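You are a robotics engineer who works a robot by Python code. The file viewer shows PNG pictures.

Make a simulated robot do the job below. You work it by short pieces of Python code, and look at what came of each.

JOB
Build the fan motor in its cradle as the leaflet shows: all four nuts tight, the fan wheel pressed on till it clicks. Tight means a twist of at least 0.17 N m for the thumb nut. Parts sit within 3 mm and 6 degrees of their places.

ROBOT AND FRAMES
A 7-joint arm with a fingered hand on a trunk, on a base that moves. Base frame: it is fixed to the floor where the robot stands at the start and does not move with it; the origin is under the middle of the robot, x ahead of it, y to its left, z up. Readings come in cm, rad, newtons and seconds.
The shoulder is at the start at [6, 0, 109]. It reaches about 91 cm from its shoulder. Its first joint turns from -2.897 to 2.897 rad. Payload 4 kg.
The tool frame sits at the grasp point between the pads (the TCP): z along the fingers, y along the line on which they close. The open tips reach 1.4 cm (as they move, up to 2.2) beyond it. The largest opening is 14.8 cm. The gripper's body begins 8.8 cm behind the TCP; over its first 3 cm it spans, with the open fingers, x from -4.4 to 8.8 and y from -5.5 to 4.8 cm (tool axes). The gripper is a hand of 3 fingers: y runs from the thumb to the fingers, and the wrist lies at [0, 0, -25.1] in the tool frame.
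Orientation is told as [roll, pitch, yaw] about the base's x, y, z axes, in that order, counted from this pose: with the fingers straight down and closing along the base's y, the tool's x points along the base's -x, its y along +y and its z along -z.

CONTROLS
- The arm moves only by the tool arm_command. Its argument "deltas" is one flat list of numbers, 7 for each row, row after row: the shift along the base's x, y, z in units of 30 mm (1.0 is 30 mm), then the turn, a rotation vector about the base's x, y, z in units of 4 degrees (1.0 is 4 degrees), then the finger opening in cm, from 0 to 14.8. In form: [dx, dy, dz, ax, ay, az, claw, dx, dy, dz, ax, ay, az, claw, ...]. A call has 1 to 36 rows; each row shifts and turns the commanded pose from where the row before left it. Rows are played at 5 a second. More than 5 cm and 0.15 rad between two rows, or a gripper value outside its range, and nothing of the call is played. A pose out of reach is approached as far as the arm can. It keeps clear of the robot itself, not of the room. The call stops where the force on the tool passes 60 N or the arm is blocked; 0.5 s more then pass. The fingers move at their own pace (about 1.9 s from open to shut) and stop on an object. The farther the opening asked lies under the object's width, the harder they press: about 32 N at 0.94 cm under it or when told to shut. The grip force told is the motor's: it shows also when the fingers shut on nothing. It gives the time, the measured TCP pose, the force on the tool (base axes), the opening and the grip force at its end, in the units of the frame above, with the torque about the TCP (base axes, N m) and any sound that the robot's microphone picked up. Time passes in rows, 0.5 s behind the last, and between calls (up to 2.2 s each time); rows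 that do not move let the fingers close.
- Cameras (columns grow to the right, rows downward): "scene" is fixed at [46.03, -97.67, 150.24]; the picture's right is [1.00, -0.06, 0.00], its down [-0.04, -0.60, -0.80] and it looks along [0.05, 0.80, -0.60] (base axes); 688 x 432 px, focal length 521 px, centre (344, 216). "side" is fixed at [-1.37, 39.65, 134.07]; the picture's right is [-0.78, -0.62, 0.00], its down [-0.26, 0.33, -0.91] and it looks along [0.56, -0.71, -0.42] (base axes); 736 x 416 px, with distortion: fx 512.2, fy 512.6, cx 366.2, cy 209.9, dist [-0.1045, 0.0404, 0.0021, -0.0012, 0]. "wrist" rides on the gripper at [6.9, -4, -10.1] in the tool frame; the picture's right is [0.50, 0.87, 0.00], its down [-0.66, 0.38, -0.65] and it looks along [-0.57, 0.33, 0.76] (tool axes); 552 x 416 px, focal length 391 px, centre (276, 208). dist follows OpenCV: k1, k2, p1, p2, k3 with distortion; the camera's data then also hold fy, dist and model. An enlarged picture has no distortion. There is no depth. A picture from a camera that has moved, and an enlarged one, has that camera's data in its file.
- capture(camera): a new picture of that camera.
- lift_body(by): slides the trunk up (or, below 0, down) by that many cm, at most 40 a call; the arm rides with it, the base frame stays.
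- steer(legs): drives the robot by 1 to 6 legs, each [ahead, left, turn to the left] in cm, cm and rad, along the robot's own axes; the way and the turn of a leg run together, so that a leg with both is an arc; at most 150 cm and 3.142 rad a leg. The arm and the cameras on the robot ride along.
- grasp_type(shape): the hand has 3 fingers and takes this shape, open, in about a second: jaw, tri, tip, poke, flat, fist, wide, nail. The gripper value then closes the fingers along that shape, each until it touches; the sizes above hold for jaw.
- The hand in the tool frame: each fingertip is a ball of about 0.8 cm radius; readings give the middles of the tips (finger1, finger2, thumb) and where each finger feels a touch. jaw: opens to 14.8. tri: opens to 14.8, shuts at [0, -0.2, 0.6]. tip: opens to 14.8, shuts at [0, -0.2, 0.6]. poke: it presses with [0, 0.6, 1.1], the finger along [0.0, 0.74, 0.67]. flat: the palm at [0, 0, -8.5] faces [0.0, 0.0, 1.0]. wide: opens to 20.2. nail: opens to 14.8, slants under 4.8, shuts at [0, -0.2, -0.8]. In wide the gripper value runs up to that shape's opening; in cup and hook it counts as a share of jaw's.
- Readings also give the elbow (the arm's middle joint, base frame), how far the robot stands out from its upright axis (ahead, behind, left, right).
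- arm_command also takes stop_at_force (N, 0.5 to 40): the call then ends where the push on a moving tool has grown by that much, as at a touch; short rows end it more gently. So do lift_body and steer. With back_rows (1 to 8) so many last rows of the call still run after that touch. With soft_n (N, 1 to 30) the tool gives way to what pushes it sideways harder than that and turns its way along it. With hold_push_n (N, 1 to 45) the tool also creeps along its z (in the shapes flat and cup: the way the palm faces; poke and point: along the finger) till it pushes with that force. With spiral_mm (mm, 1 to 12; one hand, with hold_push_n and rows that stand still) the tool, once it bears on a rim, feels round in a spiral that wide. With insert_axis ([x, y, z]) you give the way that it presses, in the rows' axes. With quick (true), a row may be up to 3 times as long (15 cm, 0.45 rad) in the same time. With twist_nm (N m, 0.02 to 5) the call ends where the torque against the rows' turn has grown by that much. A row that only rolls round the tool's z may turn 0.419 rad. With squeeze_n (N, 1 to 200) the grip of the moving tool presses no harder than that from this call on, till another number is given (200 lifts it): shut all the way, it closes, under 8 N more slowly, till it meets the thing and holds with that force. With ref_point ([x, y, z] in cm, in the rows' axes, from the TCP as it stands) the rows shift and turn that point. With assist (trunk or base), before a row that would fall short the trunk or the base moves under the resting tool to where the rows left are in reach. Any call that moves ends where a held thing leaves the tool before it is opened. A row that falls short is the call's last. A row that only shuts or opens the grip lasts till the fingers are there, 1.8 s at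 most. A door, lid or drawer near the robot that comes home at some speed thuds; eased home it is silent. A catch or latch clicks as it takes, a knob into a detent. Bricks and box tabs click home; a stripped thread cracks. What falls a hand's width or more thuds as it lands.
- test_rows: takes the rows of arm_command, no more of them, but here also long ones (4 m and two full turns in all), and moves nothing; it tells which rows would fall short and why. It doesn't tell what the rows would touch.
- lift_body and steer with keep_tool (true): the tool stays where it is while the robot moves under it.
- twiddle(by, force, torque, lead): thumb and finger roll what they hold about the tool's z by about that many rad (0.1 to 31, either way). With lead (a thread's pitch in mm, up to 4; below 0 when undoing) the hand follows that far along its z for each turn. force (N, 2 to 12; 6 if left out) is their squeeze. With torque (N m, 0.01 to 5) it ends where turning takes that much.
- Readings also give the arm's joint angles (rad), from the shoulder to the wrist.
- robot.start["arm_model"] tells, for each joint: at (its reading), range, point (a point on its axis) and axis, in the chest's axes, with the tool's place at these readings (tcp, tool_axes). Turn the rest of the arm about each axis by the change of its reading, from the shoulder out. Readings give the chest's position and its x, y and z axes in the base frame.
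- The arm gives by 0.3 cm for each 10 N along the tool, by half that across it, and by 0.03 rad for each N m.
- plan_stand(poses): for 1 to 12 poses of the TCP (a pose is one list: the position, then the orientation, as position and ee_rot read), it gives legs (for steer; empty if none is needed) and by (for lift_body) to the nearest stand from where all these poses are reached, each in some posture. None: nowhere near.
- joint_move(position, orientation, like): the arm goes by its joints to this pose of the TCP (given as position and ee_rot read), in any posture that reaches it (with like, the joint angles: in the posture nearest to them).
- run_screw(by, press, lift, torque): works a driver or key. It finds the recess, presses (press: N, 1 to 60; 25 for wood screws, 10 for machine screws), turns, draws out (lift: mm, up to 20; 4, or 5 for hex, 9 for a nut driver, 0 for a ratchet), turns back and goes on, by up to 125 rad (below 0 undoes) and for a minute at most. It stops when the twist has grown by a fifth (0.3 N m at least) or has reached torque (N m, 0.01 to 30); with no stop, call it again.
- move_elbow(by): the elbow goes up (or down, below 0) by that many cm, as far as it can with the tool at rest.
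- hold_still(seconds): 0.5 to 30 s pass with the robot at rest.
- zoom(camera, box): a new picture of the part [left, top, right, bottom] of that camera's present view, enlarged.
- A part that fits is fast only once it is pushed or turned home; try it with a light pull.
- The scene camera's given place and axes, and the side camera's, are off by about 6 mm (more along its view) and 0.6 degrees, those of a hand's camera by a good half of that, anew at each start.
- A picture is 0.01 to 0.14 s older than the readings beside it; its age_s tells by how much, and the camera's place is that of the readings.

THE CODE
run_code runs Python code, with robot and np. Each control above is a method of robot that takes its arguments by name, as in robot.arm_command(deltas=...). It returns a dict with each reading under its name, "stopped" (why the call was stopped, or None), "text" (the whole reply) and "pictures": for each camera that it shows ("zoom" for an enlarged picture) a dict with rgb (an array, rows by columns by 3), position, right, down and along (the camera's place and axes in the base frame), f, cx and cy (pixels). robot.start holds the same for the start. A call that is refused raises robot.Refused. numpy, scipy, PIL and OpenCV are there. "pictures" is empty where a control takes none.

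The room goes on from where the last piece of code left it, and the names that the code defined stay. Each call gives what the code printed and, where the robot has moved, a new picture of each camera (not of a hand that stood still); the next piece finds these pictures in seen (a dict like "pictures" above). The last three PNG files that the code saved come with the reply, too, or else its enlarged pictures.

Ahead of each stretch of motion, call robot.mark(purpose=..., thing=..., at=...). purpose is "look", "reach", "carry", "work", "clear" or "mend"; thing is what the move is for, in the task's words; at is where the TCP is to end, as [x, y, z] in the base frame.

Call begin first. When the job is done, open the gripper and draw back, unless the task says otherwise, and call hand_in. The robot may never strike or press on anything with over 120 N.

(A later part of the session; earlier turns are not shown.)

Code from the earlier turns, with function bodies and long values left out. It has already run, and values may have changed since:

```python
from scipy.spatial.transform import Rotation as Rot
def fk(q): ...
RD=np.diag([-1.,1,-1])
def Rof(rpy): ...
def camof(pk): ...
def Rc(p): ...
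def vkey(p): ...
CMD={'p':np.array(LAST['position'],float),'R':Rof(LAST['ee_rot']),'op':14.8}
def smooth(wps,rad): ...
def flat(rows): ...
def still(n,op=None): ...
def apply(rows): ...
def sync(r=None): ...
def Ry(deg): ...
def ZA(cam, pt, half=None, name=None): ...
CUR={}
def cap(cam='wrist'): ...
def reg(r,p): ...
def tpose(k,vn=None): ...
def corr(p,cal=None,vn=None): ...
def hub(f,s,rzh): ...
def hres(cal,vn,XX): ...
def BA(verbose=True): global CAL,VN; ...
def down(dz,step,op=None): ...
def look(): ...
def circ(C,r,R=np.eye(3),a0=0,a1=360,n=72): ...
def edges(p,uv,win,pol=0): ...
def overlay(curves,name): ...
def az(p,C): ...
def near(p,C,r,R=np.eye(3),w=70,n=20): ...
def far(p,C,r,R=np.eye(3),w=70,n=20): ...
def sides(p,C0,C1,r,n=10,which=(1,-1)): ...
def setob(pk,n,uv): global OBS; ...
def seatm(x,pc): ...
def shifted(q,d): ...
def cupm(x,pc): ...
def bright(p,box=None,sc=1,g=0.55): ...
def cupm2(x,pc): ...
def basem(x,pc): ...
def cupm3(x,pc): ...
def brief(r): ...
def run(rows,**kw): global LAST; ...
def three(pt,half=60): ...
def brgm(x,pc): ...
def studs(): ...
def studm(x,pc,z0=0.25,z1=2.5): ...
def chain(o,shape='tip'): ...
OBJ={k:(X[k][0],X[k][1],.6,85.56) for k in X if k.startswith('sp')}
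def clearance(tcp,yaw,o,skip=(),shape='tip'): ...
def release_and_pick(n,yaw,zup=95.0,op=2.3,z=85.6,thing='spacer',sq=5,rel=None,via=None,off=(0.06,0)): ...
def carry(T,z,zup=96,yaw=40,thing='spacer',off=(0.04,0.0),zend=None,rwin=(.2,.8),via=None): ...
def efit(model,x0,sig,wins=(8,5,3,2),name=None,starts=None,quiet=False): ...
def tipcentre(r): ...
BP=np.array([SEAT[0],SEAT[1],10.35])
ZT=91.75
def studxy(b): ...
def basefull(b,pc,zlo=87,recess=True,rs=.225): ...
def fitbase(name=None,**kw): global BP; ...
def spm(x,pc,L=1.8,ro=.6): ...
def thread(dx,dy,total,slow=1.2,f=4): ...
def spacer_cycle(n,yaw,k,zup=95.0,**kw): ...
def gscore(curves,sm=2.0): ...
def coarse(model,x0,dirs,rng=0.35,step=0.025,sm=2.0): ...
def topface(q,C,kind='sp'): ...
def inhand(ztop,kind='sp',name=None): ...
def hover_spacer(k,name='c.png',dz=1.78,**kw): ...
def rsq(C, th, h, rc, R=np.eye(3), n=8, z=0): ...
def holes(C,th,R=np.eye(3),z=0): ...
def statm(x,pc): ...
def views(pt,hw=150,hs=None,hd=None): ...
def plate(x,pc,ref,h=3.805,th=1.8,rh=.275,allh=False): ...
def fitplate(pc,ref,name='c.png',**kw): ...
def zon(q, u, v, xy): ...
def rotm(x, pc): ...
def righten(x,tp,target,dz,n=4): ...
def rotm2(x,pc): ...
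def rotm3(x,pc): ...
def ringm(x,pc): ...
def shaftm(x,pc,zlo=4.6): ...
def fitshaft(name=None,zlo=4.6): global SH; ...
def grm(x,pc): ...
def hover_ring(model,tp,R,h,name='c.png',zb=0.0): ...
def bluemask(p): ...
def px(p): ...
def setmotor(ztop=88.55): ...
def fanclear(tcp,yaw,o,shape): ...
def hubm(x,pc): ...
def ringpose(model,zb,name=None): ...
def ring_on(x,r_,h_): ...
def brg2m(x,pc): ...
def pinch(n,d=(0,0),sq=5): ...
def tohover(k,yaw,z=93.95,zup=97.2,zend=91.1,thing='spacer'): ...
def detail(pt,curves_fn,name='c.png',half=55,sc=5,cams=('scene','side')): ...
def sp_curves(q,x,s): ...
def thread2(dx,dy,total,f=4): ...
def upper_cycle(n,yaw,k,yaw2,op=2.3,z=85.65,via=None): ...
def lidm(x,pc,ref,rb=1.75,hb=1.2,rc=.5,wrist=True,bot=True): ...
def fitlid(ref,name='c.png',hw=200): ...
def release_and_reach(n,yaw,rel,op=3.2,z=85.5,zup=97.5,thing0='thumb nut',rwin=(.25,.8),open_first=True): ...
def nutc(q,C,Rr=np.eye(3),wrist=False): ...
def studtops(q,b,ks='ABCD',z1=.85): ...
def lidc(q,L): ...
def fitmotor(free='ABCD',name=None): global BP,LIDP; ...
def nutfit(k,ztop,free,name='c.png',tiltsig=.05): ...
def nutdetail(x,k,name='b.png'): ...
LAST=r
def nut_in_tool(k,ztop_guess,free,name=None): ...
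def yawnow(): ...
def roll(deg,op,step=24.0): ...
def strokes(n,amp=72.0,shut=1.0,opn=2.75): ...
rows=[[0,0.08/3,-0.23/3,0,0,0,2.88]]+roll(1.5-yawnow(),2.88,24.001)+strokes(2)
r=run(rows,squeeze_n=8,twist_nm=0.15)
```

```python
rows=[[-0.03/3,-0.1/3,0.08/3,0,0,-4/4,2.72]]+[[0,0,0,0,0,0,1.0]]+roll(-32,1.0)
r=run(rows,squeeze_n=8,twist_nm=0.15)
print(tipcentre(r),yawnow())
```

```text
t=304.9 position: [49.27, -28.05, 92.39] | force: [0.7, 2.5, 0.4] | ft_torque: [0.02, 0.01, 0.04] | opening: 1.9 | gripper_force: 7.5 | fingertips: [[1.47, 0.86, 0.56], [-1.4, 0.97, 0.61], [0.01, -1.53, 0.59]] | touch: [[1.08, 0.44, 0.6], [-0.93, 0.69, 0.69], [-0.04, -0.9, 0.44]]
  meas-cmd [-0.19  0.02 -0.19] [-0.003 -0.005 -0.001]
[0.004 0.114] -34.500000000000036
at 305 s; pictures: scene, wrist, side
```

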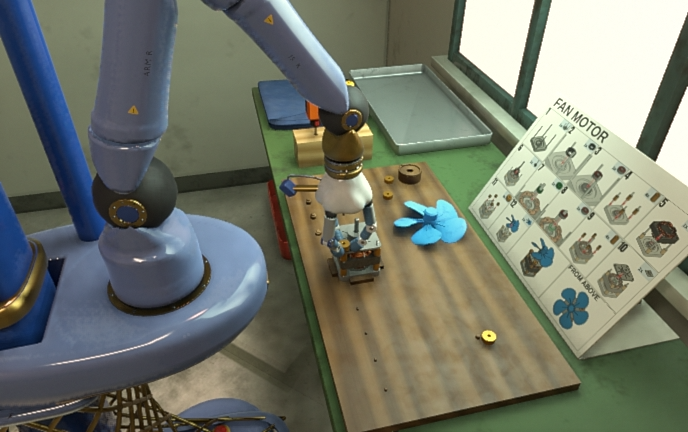

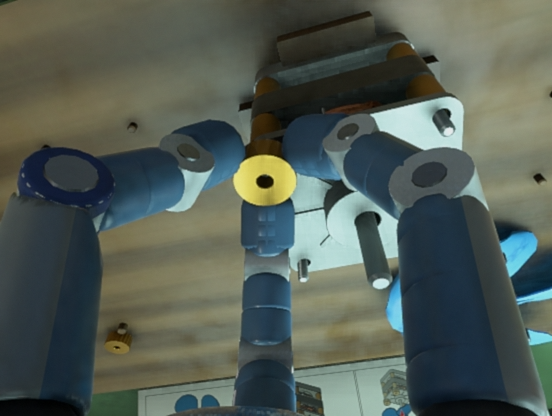

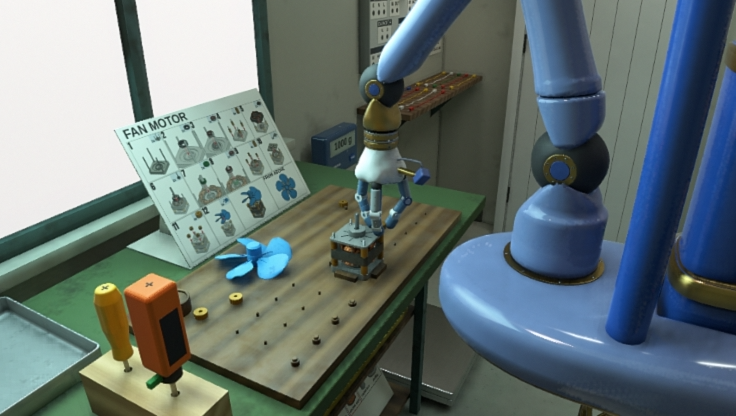

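```python
rows=[[0,0.07/3,0.02/3,0,0,-8/4,1.0]]+roll(-23.5,1.0)+[[0,0,0,0,0,0,2.6]]+roll(64,2.6)+strokes(3,64,1.0,2.6)
r=run(rows,squeeze_n=8,twist_nm=0.15)
print(yawnow(), np.degrees(r['ee_rot'][2]))
x,o=nut_in_tool('D',92.25,'ABC')
```

```text
t=316.8 position: [49.34, -28.07, 92.56] | force: [-0.7, -0.2, -0.4] | ft_torque: [0.01, 0.01, -0.02] | opening: 2.55 | gripper_force: 0.0 | fingertips: [[1.84, 1.03, 0.58], [-1.82, 1.0, 0.61], [0.0, -2.02, 0.61]]
  meas-cmd [-0.12 -0.07 -0.04] [ 0.003 -0.003  0.005]
-2.0000000000000115 -1.7188733853924696
  fit n 221 of 260 inliers 192 med 0.25
base [ 51.782 -24.473   9.677] lid [ 51.788 -24.37   90.742   9.837]
  fit n 51 of 76 inliers 44 med 0.25
  fit n 194 of 266 inliers 169 med 0.39
nut top [ 49.257 -28.044  92.267] tilt [ 0.006 -0.016] shift [ 0.121  0.052 -0.128] bottom-stud [ 0.034  0.017 -0.783]
nut-tool [-0.237 -0.023 -0.152] tool [ 49.494 -28.021  92.419]
at 317 s; pictures: scene, wrist, side
```

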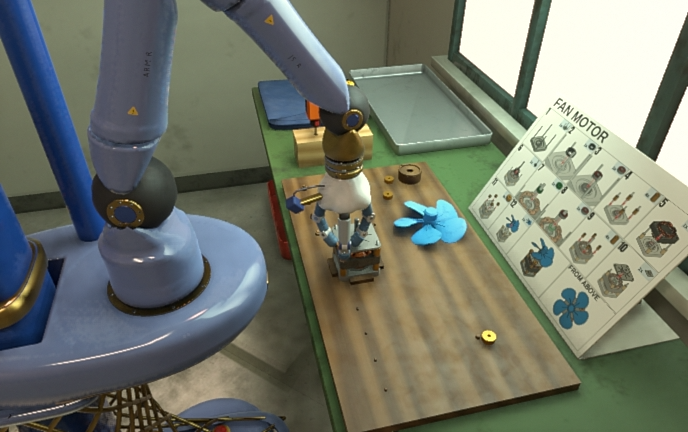

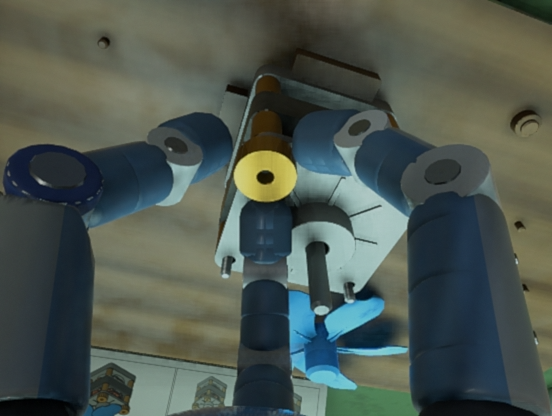

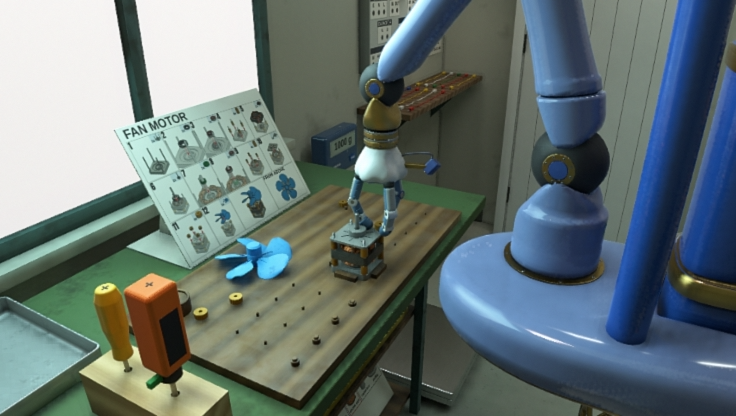

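```python
def strokes2(n,amp=64.0,shut=1.0,opn=2.6,first_open=True,shift=(0,0,0)):
    # ends gripping at the low-yaw end
    rows=[]
    for i in range(n):
        if i or first_open:
            rows+=[[0,0,0,0,0,0,opn]]
            if i==0 and np.linalg.norm(shift)>0.04:
                rows+=[[shift[0]/3,shift[1]/3,shift[2]/3,0,0,8/4,opn]]+roll(amp-8,opn,24.001)
            else: rows+=roll(amp,opn,24.001)
        rows+=[[0,0,0,0,0,0,shut]]+roll(-amp,shut,24.001)
    return rows
def gripoff(r):
    c=tipcentre(r);d=(Rof(r['ee_rot'])@np.r_[c,0])[:2];print('nut-TCP by tips',d,'force',r['force'],'tq',r['ft_torque']);return d
r=run(strokes2(4,first_open=False),squeeze_n=8,twist_nm=0.15)
print(yawnow(), np.degrees(r['ee_rot'][2]));d=gripoff(r)
x,o=nut_in_tool('D',92.2,'ABC')
```

```text
t=327.4 position: [49.18, -28.09, 92.51] | force: [-1.5, -1.6, 0.8] | ft_torque: [-0.01, -0.01, 0.02] | opening: 1.6 | gripper_force: 8.0 | fingertips: [[1.53, 0.76, 0.61], [-1.35, 0.81, 0.63], [-0.05, -1.62, 0.62]] | touch: [[0.97, 0.51, 0.63], [-0.89, 0.41, 0.47], [0.0, -0.98, 0.61]]
  meas-cmd [-0.28 -0.09 -0.09] [-0.003 -0.001 -0.001]
-66.00000000000018 -66.06203377858392
nut-TCP by tips [-0.022  0.074] force [-1.5, -1.6, 0.8] tq [-0.01, -0.01, 0.02]
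  fit n 220 of 260 inliers 201 med 0.27
base [ 51.773 -24.45    9.493] lid [ 51.775 -24.356  90.742   9.61 ]
  fit n 57 of 76 inliers 49 med 0.02
  fit n 209 of 266 inliers 171 med 0.28
nut top [ 49.251 -28.012  92.189] tilt [ 0.017 -0.012] shift [ 0.052 -0.082  0.029] bottom-stud [ 0.042  0.033 -0.861]
nut-tool [-0.007  0.15  -0.337] tool [ 49.258 -28.162  92.525]
at 327 s; pictures: scene, wrist, side
```

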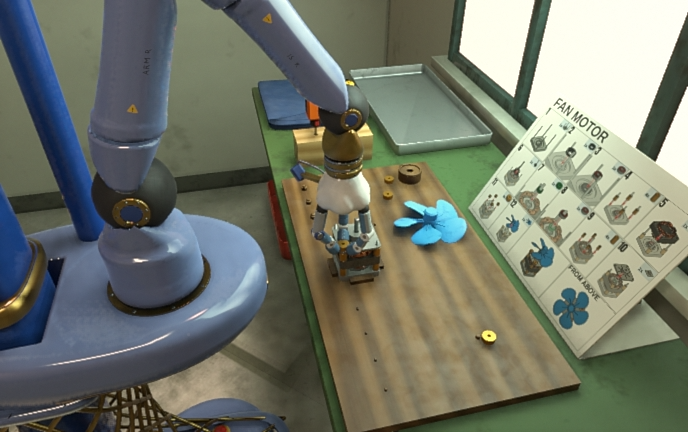

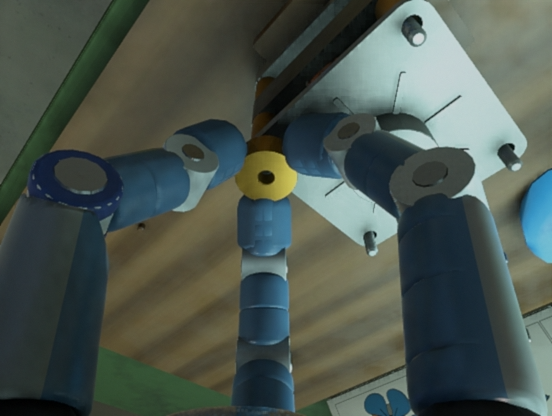

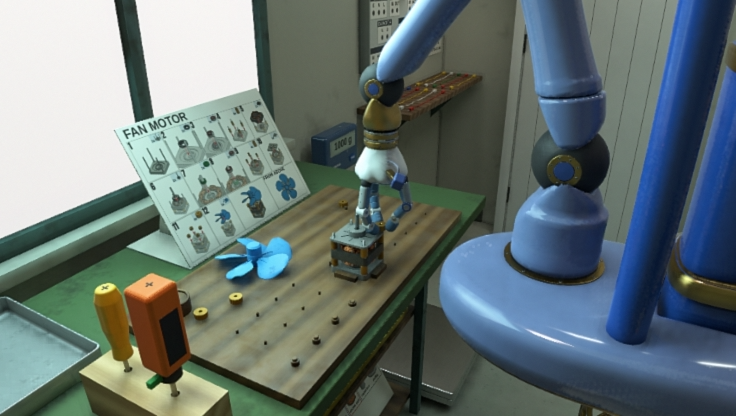

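```python
r=run(strokes2(4,shift=(-0.12,0,-0.06)),squeeze_n=8,twist_nm=0.12)
print(yawnow(), np.degrees(r['ee_rot'][2]));d=gripoff(r)
if not r['stopped']:
    r=run(strokes2(4),squeeze_n=8,twist_nm=0.12)
    print(yawnow(), np.degrees(r['ee_rot'][2]));d=gripoff(r)
x,o=nut_in_tool('D',92.1,'ABC')
```

```text
t=340.7 position: [49.1, -28.08, 92.38] | force: [-0.3, 2.4, -0.3] | ft_torque: [0.0, -0.01, 0.05] | opening: 1.7 | gripper_force: 5.7 | fingertips: [[1.53, 0.76, 0.61], [-1.39, 0.91, 0.58], [-0.05, -1.62, 0.62]] | touch: [[0.9, 0.57, 0.58], [-0.88, 0.54, 0.61], [0.04, -1.01, 0.59]]
  meas-cmd [-0.24 -0.08 -0.16] [-0.002 -0.003 -0.003]
-66.00000000000027 -66.17662533761009
nut-TCP by tips [0.026 0.044] force [-0.3, 2.4, -0.3] tq [0.0, -0.01, 0.05]
t=354.0 position: [49.22, -27.97, 92.46] | force: [-0.8, 2.3, 0.5] | ft_torque: [0.01, -0.02, 0.02] | opening: 1.81 | gripper_force: 6.5 | fingertips: [[1.48, 0.69, 0.57], [-1.39, 0.91, 0.58], [0.0, -1.58, 0.46]] | touch: [[0.99, 0.54, 0.56], [-0.94, 0.61, 0.56], [-0.01, -0.94, 0.55]]
  meas-cmd [-0.12  0.03 -0.08] [-0.002 -0.004 -0.001]
-66.00000000000034 -66.06203377858392
nut-TCP by tips [0.047 0.007] force [-0.8, 2.3, 0.5] tq [0.01, -0.02, 0.02]
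  fit n 222 of 260 inliers 194 med 0.26
base [ 51.769 -24.467   9.704] lid [ 51.776 -24.383  90.742   9.782]
  fit n 53 of 76 inliers 47 med 0.02
  fit n 206 of 266 inliers 177 med 0.27
nut top [ 49.263 -28.048  92.086] tilt [ 0.016 -0.011] shift [-0.011 -0.186  0.031] bottom-stud [ 0.044  0.021 -0.964]
nut-tool [ 0.014  0.109 -0.405] tool [ 49.249 -28.158  92.491]
at 354 s; pictures: scene, wrist, side
```

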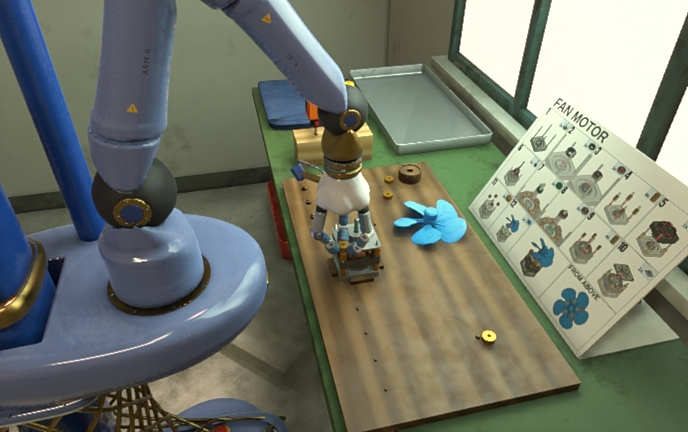

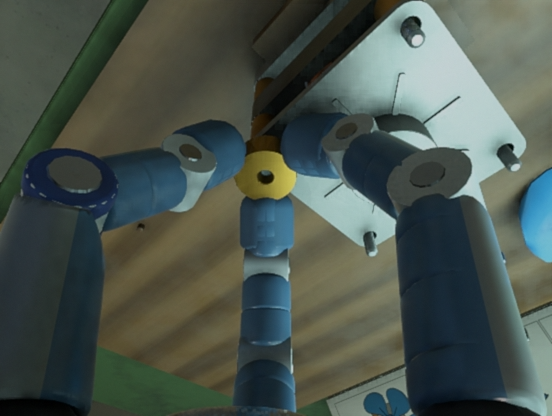

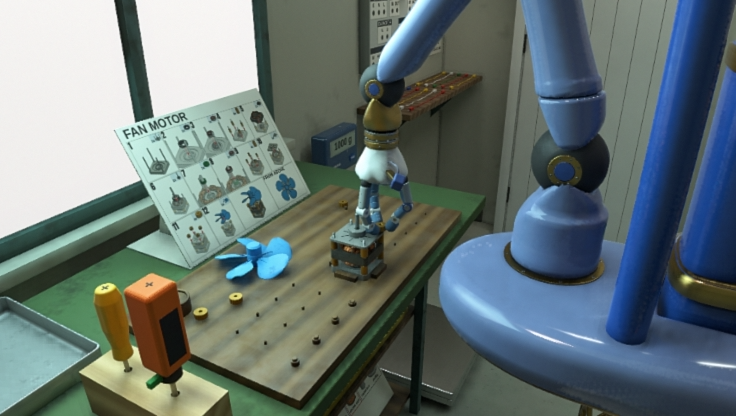

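```python
r=run(strokes2(4),squeeze_n=10,twist_nm=0.10)
print(r['stopped'],yawnow(), np.degrees(r['ee_rot'][2]));d=gripoff(r)
x,o=nut_in_tool('D',92.05,'ABC')
```

```text
t=367.2 position: [49.22, -27.96, 92.47] | force: [-1.4, -1.2, -3.7] | ft_torque: [-0.01, -0.01, -0.01] | opening: 1.52 | gripper_force: 7.2 | fingertips: [[1.5, 0.79, 0.49], [-1.34, 0.78, 0.65], [0.0, -1.65, 0.62]] | touch: [[0.8, 0.54, 0.61], [-1.0, 0.48, 0.65], [-0.07, -0.99, 0.61]]
  meas-cmd [-0.12  0.04 -0.07] [-0.006 -0.001  0.003]
None -66.00000000000044 -65.83285066053159
nut-TCP by tips [-0.052  0.067] force [-1.4, -1.2, -3.7] tq [-0.01, -0.01, -0.01]
  fit n 220 of 260 inliers 189 med 0.26
base [ 51.769 -24.466   9.715] lid [ 51.774 -24.387  90.742   9.787]
  fit n 52 of 76 inliers 49 med 0.03
  fit n 209 of 266 inliers 175 med 0.32
nut top [ 49.267 -28.044  92.035] tilt [ 0.011 -0.014] shift [-0.005 -0.178  0.022] bottom-stud [ 0.051  0.018 -1.015]
nut-tool [ 0.014  0.098 -0.457] tool [ 49.252 -28.142  92.491]
at 367 s; pictures: scene, wrist, side
```

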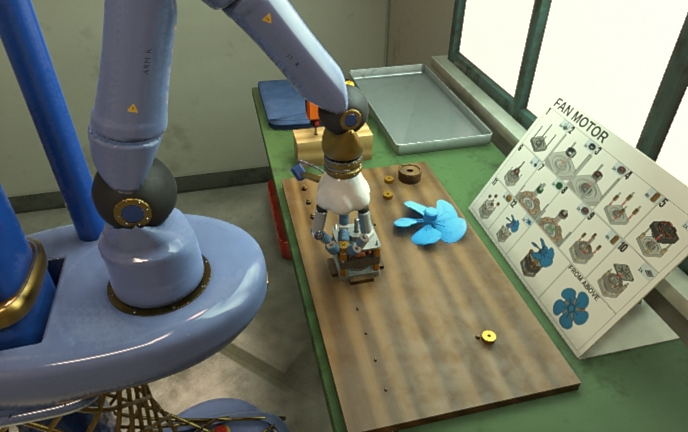

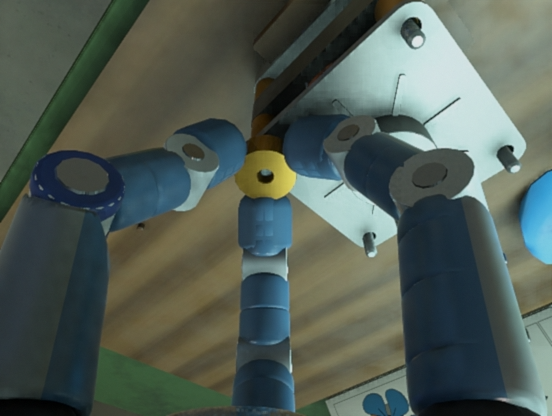

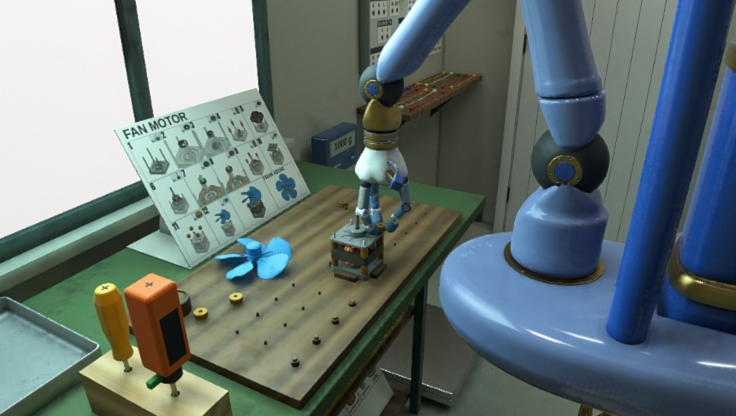

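```python
s=np.r_[studxy(BP)['D'],91.3]
from PIL import Image
ims=[]
for cam,h in (('scene',22),('side',22),('wrist',70)):
    q=ZA(cam,s,h)
    im=Image.fromarray(q['rgb']);ims.append(im.resize((int(im.width*600/im.height),600),Image.LANCZOS))
W=sum(i.width for i in ims);o=Image.new('RGB',(W,600));x0=0
for i in ims:o.paste(i,(x0,0));x0+=i.width
if W>1900:o=o.resize((1900,int(600*1900/W)))
o.save('a.png');print(o.size)
```

```text
(1900, 405)
at 367 s; pictures: a.png
```

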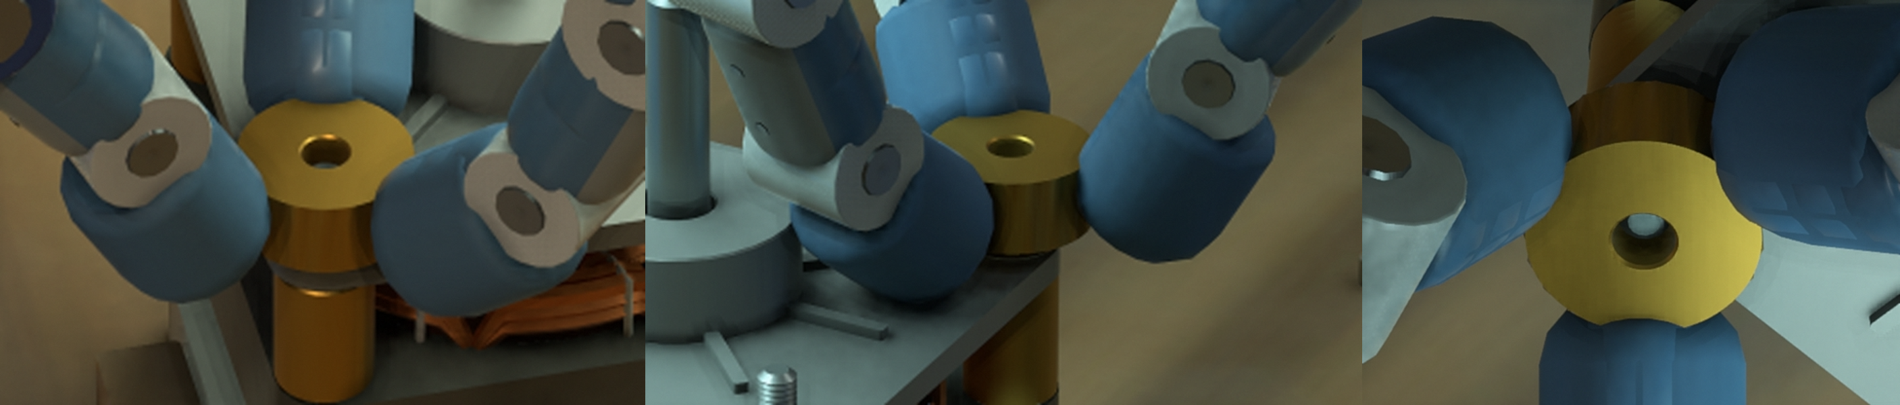

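```python
q=ZA('side',np.r_[studxy(BP)['D'],90.9],9)
a=q['rgb'].astype(float);a=np.clip((a/255)**0.55*255*1.3,0,255).astype('uint8')
Image.fromarray(a).resize((a.shape[1]*2,a.shape[0]*2),Image.LANCZOS).save('a.png');print(a.shape,q['f'])
```

```text
(416, 736, 3) 7556.7
at 367 s; pictures: a.png
```

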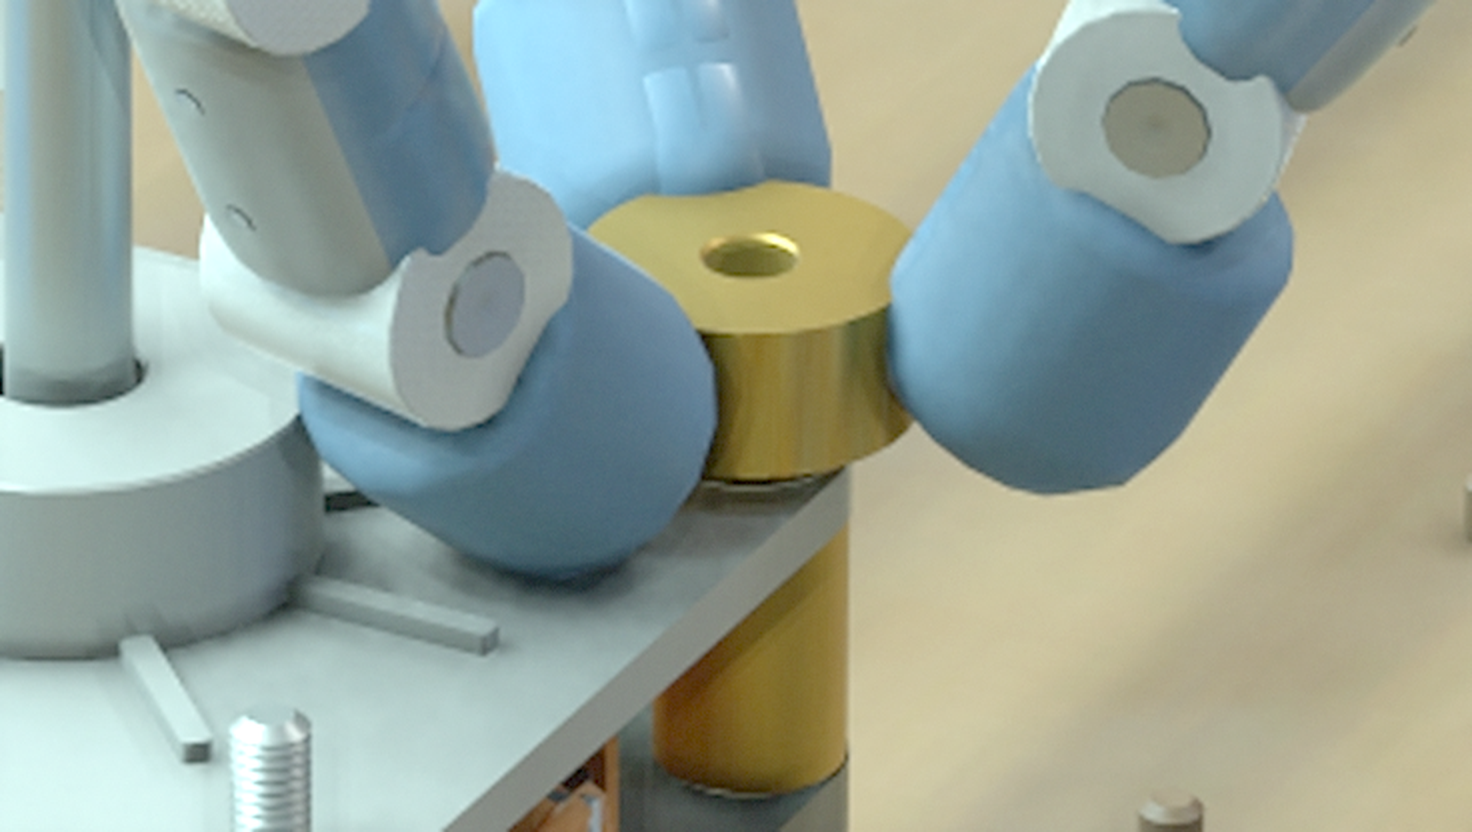

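```python
r=run(strokes2(4,shut=0.6),squeeze_n=12,twist_nm=0.10)
print(r['stopped'],yawnow(), np.degrees(r['ee_rot'][2]));d=gripoff(r)
x,o=nut_in_tool('D',92.0,'ABC')
```

```text
t=380.0 position: [49.15, -27.93, 92.61] | force: [-0.6, 0.3, -0.2] | ft_torque: [0.0, 0.02, 0.08] | opening: 1.46 | gripper_force: 11.2 | fingertips: [[1.47, 0.5, 0.47], [-1.35, 1.09, 0.68], [-0.07, -1.55, 0.57]] | touch: [[0.98, 0.5, 0.52], [-0.87, 0.65, 0.6], [-0.06, -1.01, 0.59]] | stopped in row 32: the torque grew by the amount asked; the commanded pose is now the measured one
  meas-cmd [-0.19  0.07  0.07] [-0.007 -0.004  0.003]
stopped in row 32: the torque grew by the amount asked; the commanded pose is now the measured one -66.00000000000053 -65.83285066053159
nut-TCP by tips [ 0.101 -0.055] force [-0.6, 0.3, -0.2] tq [0.0, 0.02, 0.08]
  fit n 230 of 260 inliers 204 med 0.26
base [ 51.777 -24.476   9.339] lid [ 51.824 -24.44   90.742   9.075]
  fit n 55 of 76 inliers 49 med 0.26
  fit n 201 of 266 inliers 161 med 0.42
nut top [ 49.246 -28.039  91.991] tilt [ 0.008 -0.009] shift [ 0.075 -0.108  0.026] bottom-stud [ 0.038  0.013 -1.059]
nut-tool [ 0.069  0.025 -0.609] tool [ 49.177 -28.063  92.6  ]
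at 380 s; pictures: scene, wrist, side
```

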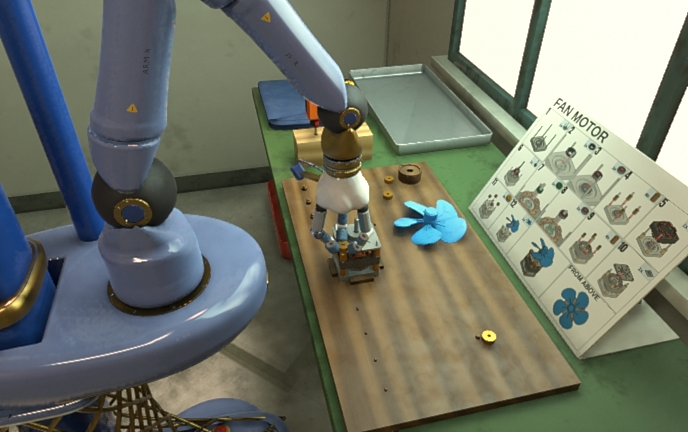

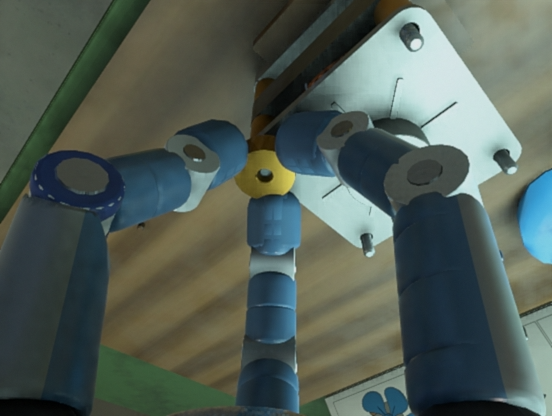

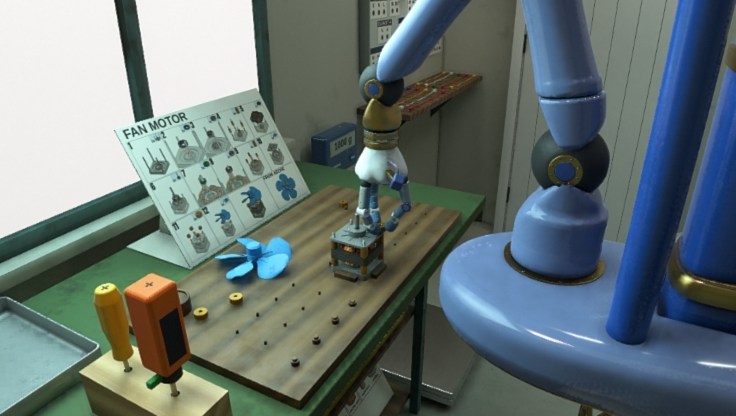

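```python
sync()
def yawm(r=None): return np.degrees((r or LAST)['ee_rot'][2])
def reset_rows(yaw_to,shift=(0,0,0),opn=2.6):
    # open, level the hand while rolling back
    y0=yawnow();a=np.sign(yaw_to-y0)*min(7.0,abs(yaw_to-y0))
    rv=Rot.from_matrix(Ry(y0+a)@CMD['R'].T).as_rotvec()/np.radians(4)
    return [[0,0,0,0,0,0,opn],[shift[0]/3,shift[1]/3,shift[2]/3,*rv,opn]]+roll(yaw_to-y0-a,opn,24.001)
r=run(reset_rows(-2,(0.13,-0.05,-0.12)))
r=run([[0,0,0,0,0,0,0.0]]+roll(-64,0.0,5.0),squeeze_n=20,twist_nm=0.23)
print(r['stopped'],yawm());d=gripoff(r)
```

```text
t=382.7 position: [49.26, -27.98, 92.54] | force: [0.4, -0.4, -0.1] | ft_torque: [0.01, -0.03, 0.02] | opening: 2.57 | gripper_force: 0.1 | fingertips: [[1.85, 0.98, 0.6], [-1.77, 1.1, 0.6], [-0.04, -2.13, 0.61]]
  meas-cmd [-0.02  0.    0.05] [ 0.003 -0.001 -0.003]
t=387.9 position: [49.19, -28.07, 92.33] | force: [-0.7, 0.3, 1.4] | ft_torque: [0.03, 0.01, 0.23] | opening: 1.9 | gripper_force: 20.2 | fingertips: [[1.43, 0.78, 0.45], [-1.43, 0.53, 0.5], [0.03, -1.48, 0.48]] | touch: [[0.95, 0.56, 0.55], [-1.05, 0.48, 0.53], [0.0, -1.07, 0.48]] | stopped in row 12: the torque grew by the amount asked; the commanded pose is now the measured one
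  meas-cmd [-0.09 -0.09 -0.16] [-0.001  0.005  0.28 ]
stopped in row 12: the torque grew by the amount asked; the commanded pose is now the measured one -49.96191973540778
nut-TCP by tips [0.021 0.085] force [-0.7, 0.3, 1.4] tq [0.03, 0.01, 0.23]
at 388 s; pictures: scene, wrist, side
```

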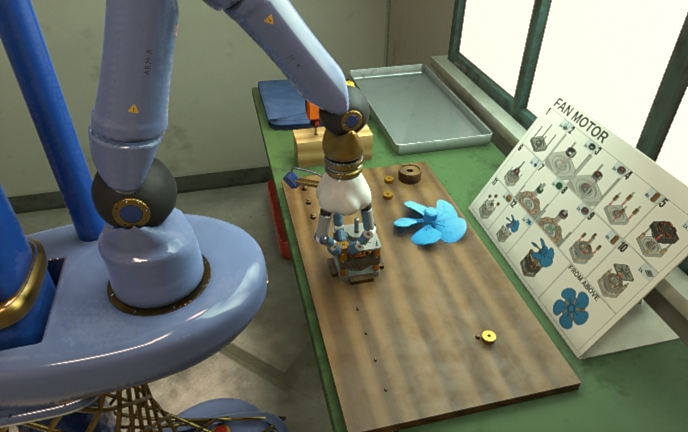

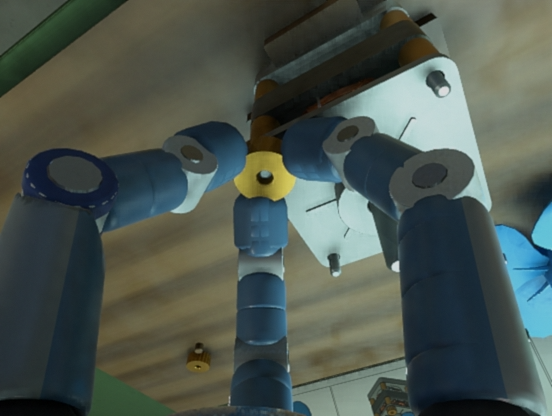

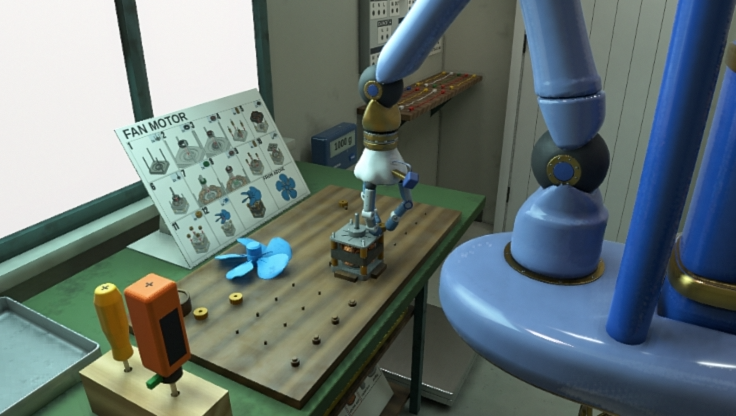

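```python
r=robot.hold_still(seconds=0.5);print(r['ft_torque'],r.get('mean force'),r['force'])
q=robot.zoom(camera='side',box=[178,198,298,266])['pictures']['zoom']
Image.fromarray(q['rgb']).resize((1472,832),Image.LANCZOS).save('a.png')
q=robot.zoom(camera='scene',box=[470,185,600,285])['pictures']['zoom']
Image.fromarray(q['rgb']).resize((q['rgb'].shape[1]*2,q['rgb'].shape[0]*2),Image.LANCZOS).save('b.png')
```

```text
[0.02, 0.03, 0.25] [-1.41, 0.45, 0.55] [-1.0, 1.1, 1.0]
at 388 s; pictures: scene, wrist, side, a.png, b.png
```

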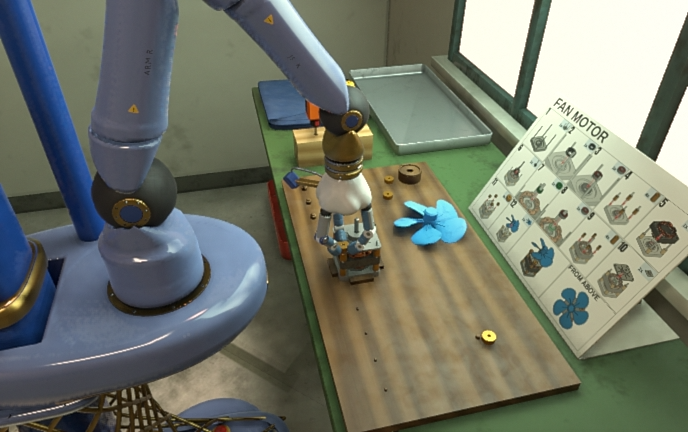

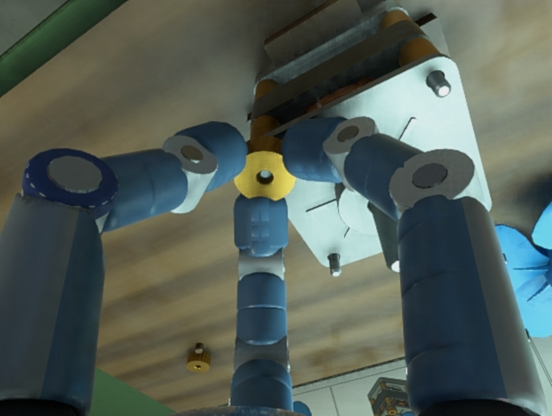

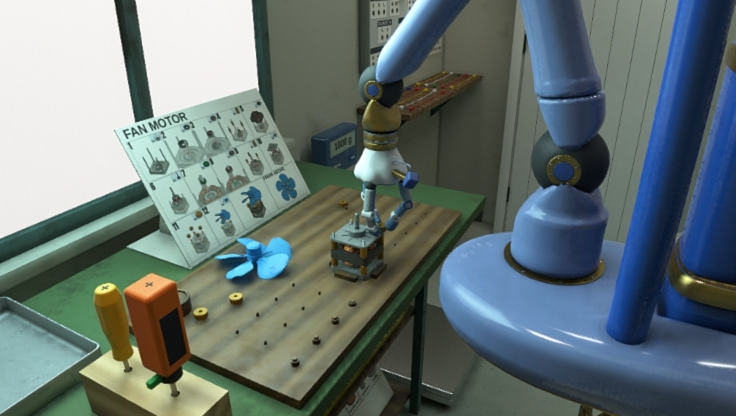

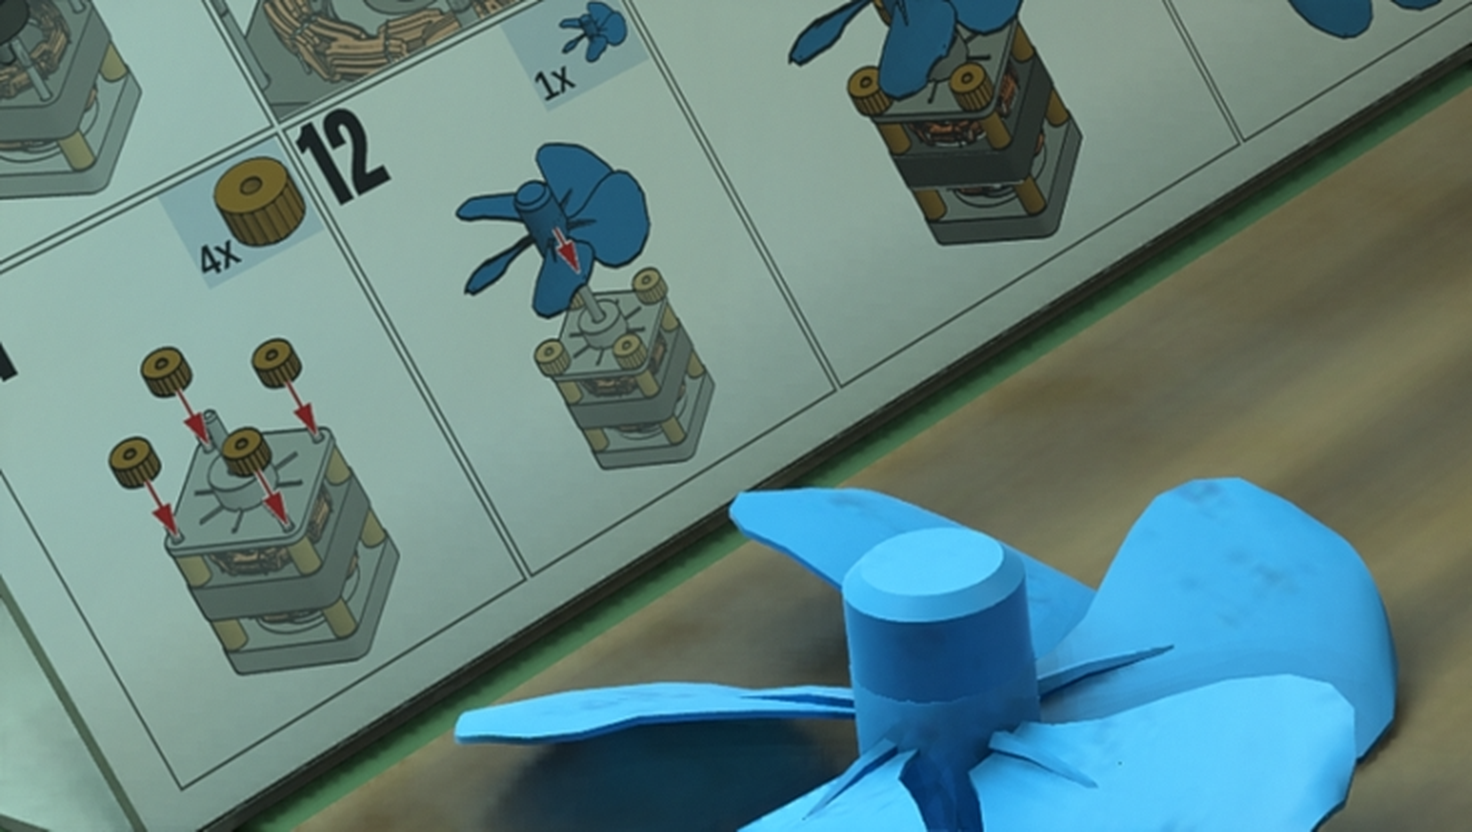

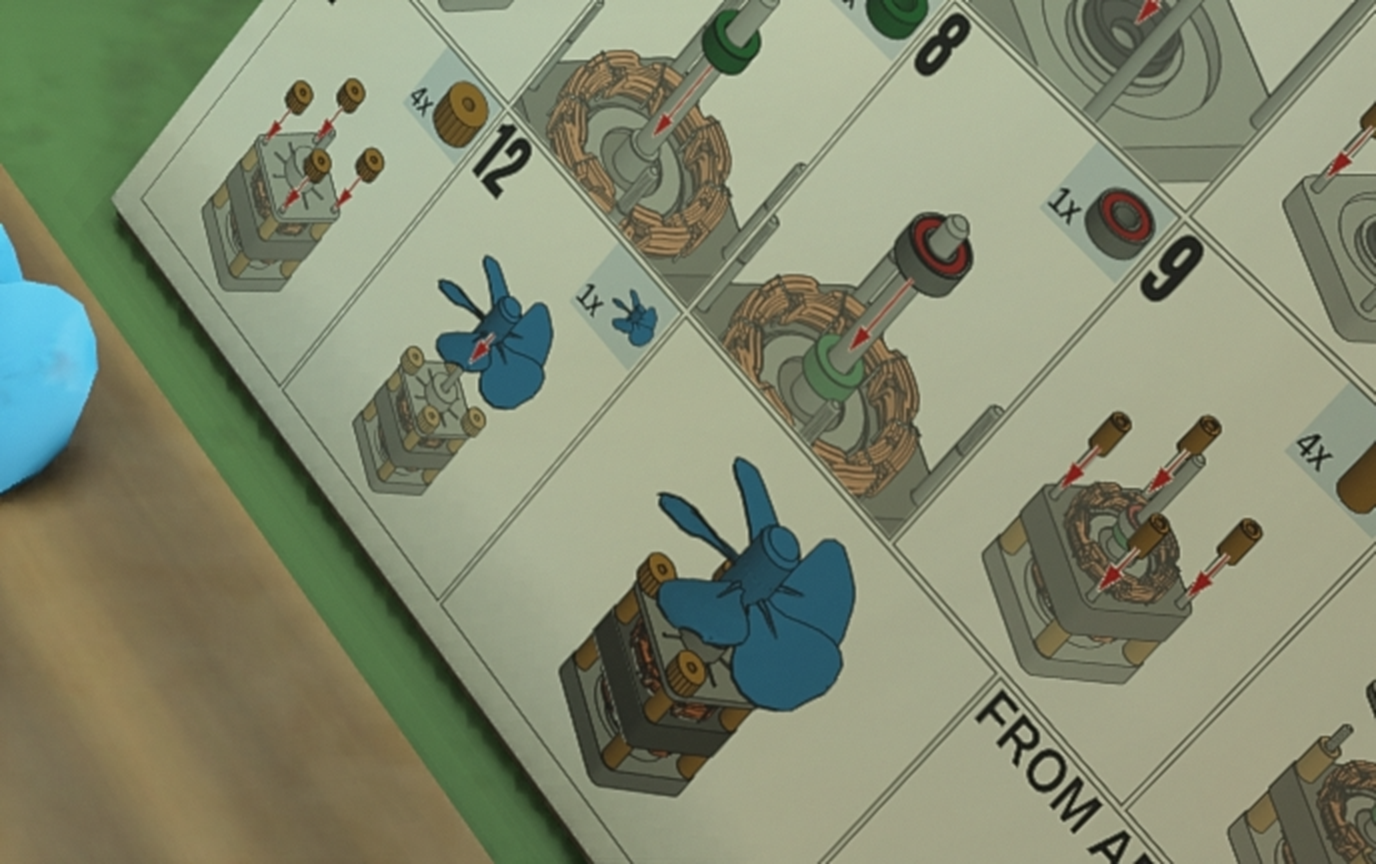

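```python
LAST=r;sync()
tp=release_and_reach('nut2',25,2.6)
```

```text
t=389.3 position: [49.24, -28.09, 92.33] | force: [0.4, 1.0, 0.1] | mean force: [-0.56, 0.31, 0.58] | ft_torque: [0.02, -0.01, -0.01] | opening: 2.25 | gripper_force: 0.0 | fingertips: [[1.61, 0.96, 0.5], [-1.57, 0.86, 0.61], [-0.02, -1.78, 0.48]]
  meas-cmd [ 0.04 -0.02 -0.01] [-0.003 -0.001 -0.004]
t=394.3 position: [60.63, -2.6, 85.81] | force: [-0.2, 0.2, 1.5] | ft_torque: [-0.02, 0.0, 0.03] | opening: 3.36 | gripper_force: 0.1 | fingertips: [[1.98, 1.25, 0.54], [-2.06, 1.22, 0.58], [-0.04, -2.42, 0.55]]
  meas-cmd [0.036 0.165 0.19 ] [ 0.005  0.001 -0.013]
tool-part [0.116 0.066] 85.78105891323699
at 394 s; pictures: scene, wrist, side
```

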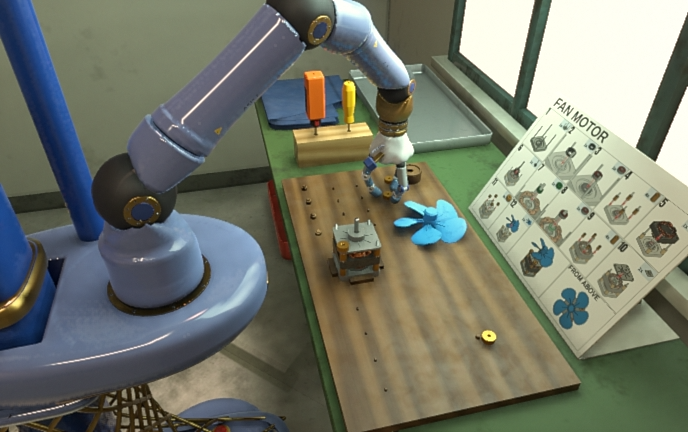

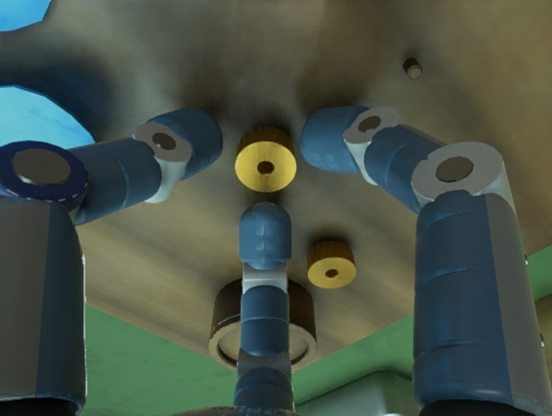

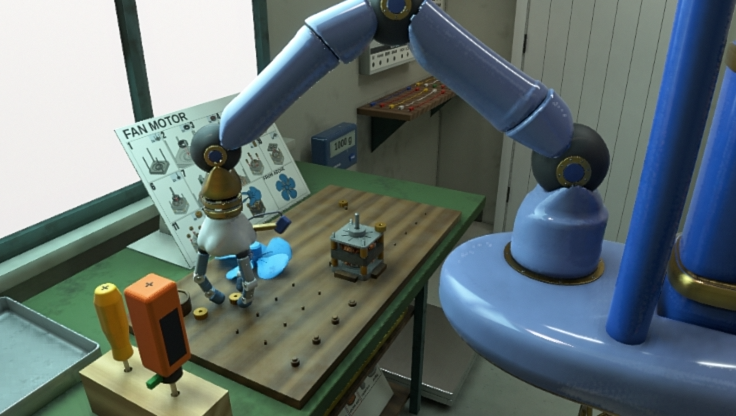

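```python
r=run([[-0.09/3,-0.06/3,-0.32/3,0,0,0,CMD['op']]]+still(3,0.0),squeeze_n=6);OBJ.pop('nut2',None)
tp,R=look();gz=tp[2]-85.07;print(gz,tipcentre(r))
```

```text
t=396.0 position: [60.56, -2.73, 85.4] | force: [-0.6, 0.7, -0.4] | mean force: [0.2, 0.02, 0.17] | ft_torque: [0.0, 0.0, 0.05] | opening: 2.03 | gripper_force: 6.0 | fingertips: [[1.37, 0.77, 0.55], [-1.4, 0.84, 0.53], [-0.04, -1.68, 0.46]] | touch: [[0.91, 0.56, 0.47], [-0.97, 0.66, 0.49], [0.07, -1.11, 0.49]]
  meas-cmd [0.056 0.095 0.1  ] [ 0.005  0.    -0.013]
0.36918140021320767 [-0.037 -0.051]
at 396 s; pictures: scene, wrist, side
```

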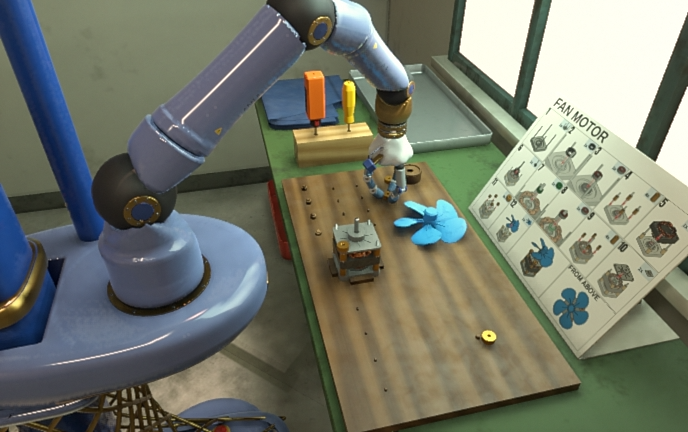

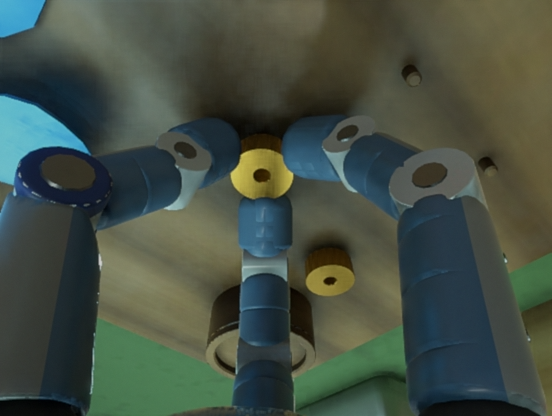

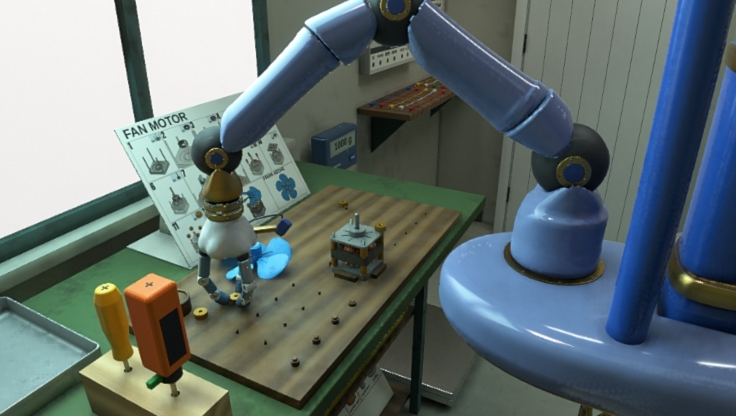

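```python
fitmotor('ABC');print(studxy(BP))
r=tohover('B',57,z=ZT+0.4+1.3+gz+.08,zend=92.7,thing='thumb nut')
x,off=nutfit('B',LAST['position'][2]-gz,'AC')
```

```text
fit n 245 of 260 inliers 230 med 0.26
base [ 51.791 -24.451   9.154] lid [ 51.849 -24.453  90.742   8.795]
{'A': array([ 48.234, -21.881]), 'B': array([ 54.361, -20.894]), 'C': array([ 55.348, -27.021]), 'D': array([ 49.221, -28.008])}
t=399.3 position: [54.45, -20.82, 93.96] | force: [-0.4, -0.9, 0.1] | ft_torque: [-0.02, 0.02, 0.01] | opening: 2.01 | gripper_force: 5.8 | fingertips: [[1.37, 0.77, 0.55], [-1.4, 0.84, 0.53], [-0.04, -1.68, 0.46]] | touch: [[0.96, 0.51, 0.51], [-0.85, 0.43, 0.49], [-0.1, -1.26, 0.47]]
  meas-cmd [0.14  0.076 0.061] [ 0.003  0.003 -0.008]
  fit n 196 of 224 inliers 186 med 0.26
base [ 51.786 -24.447   9.312] lid [ 51.844 -24.457  90.742   8.776]
  fit n 41 of 76 inliers 40 med 0.26
  fit n 197 of 266 inliers 165 med 0.37
nut top [ 54.571 -20.977  93.658] tilt [ 0.024 -0.009] shift [0.062 0.005 0.03 ] bottom-stud [ 0.237 -0.062  0.608]
at 399 s; pictures: scene, wrist, side
```

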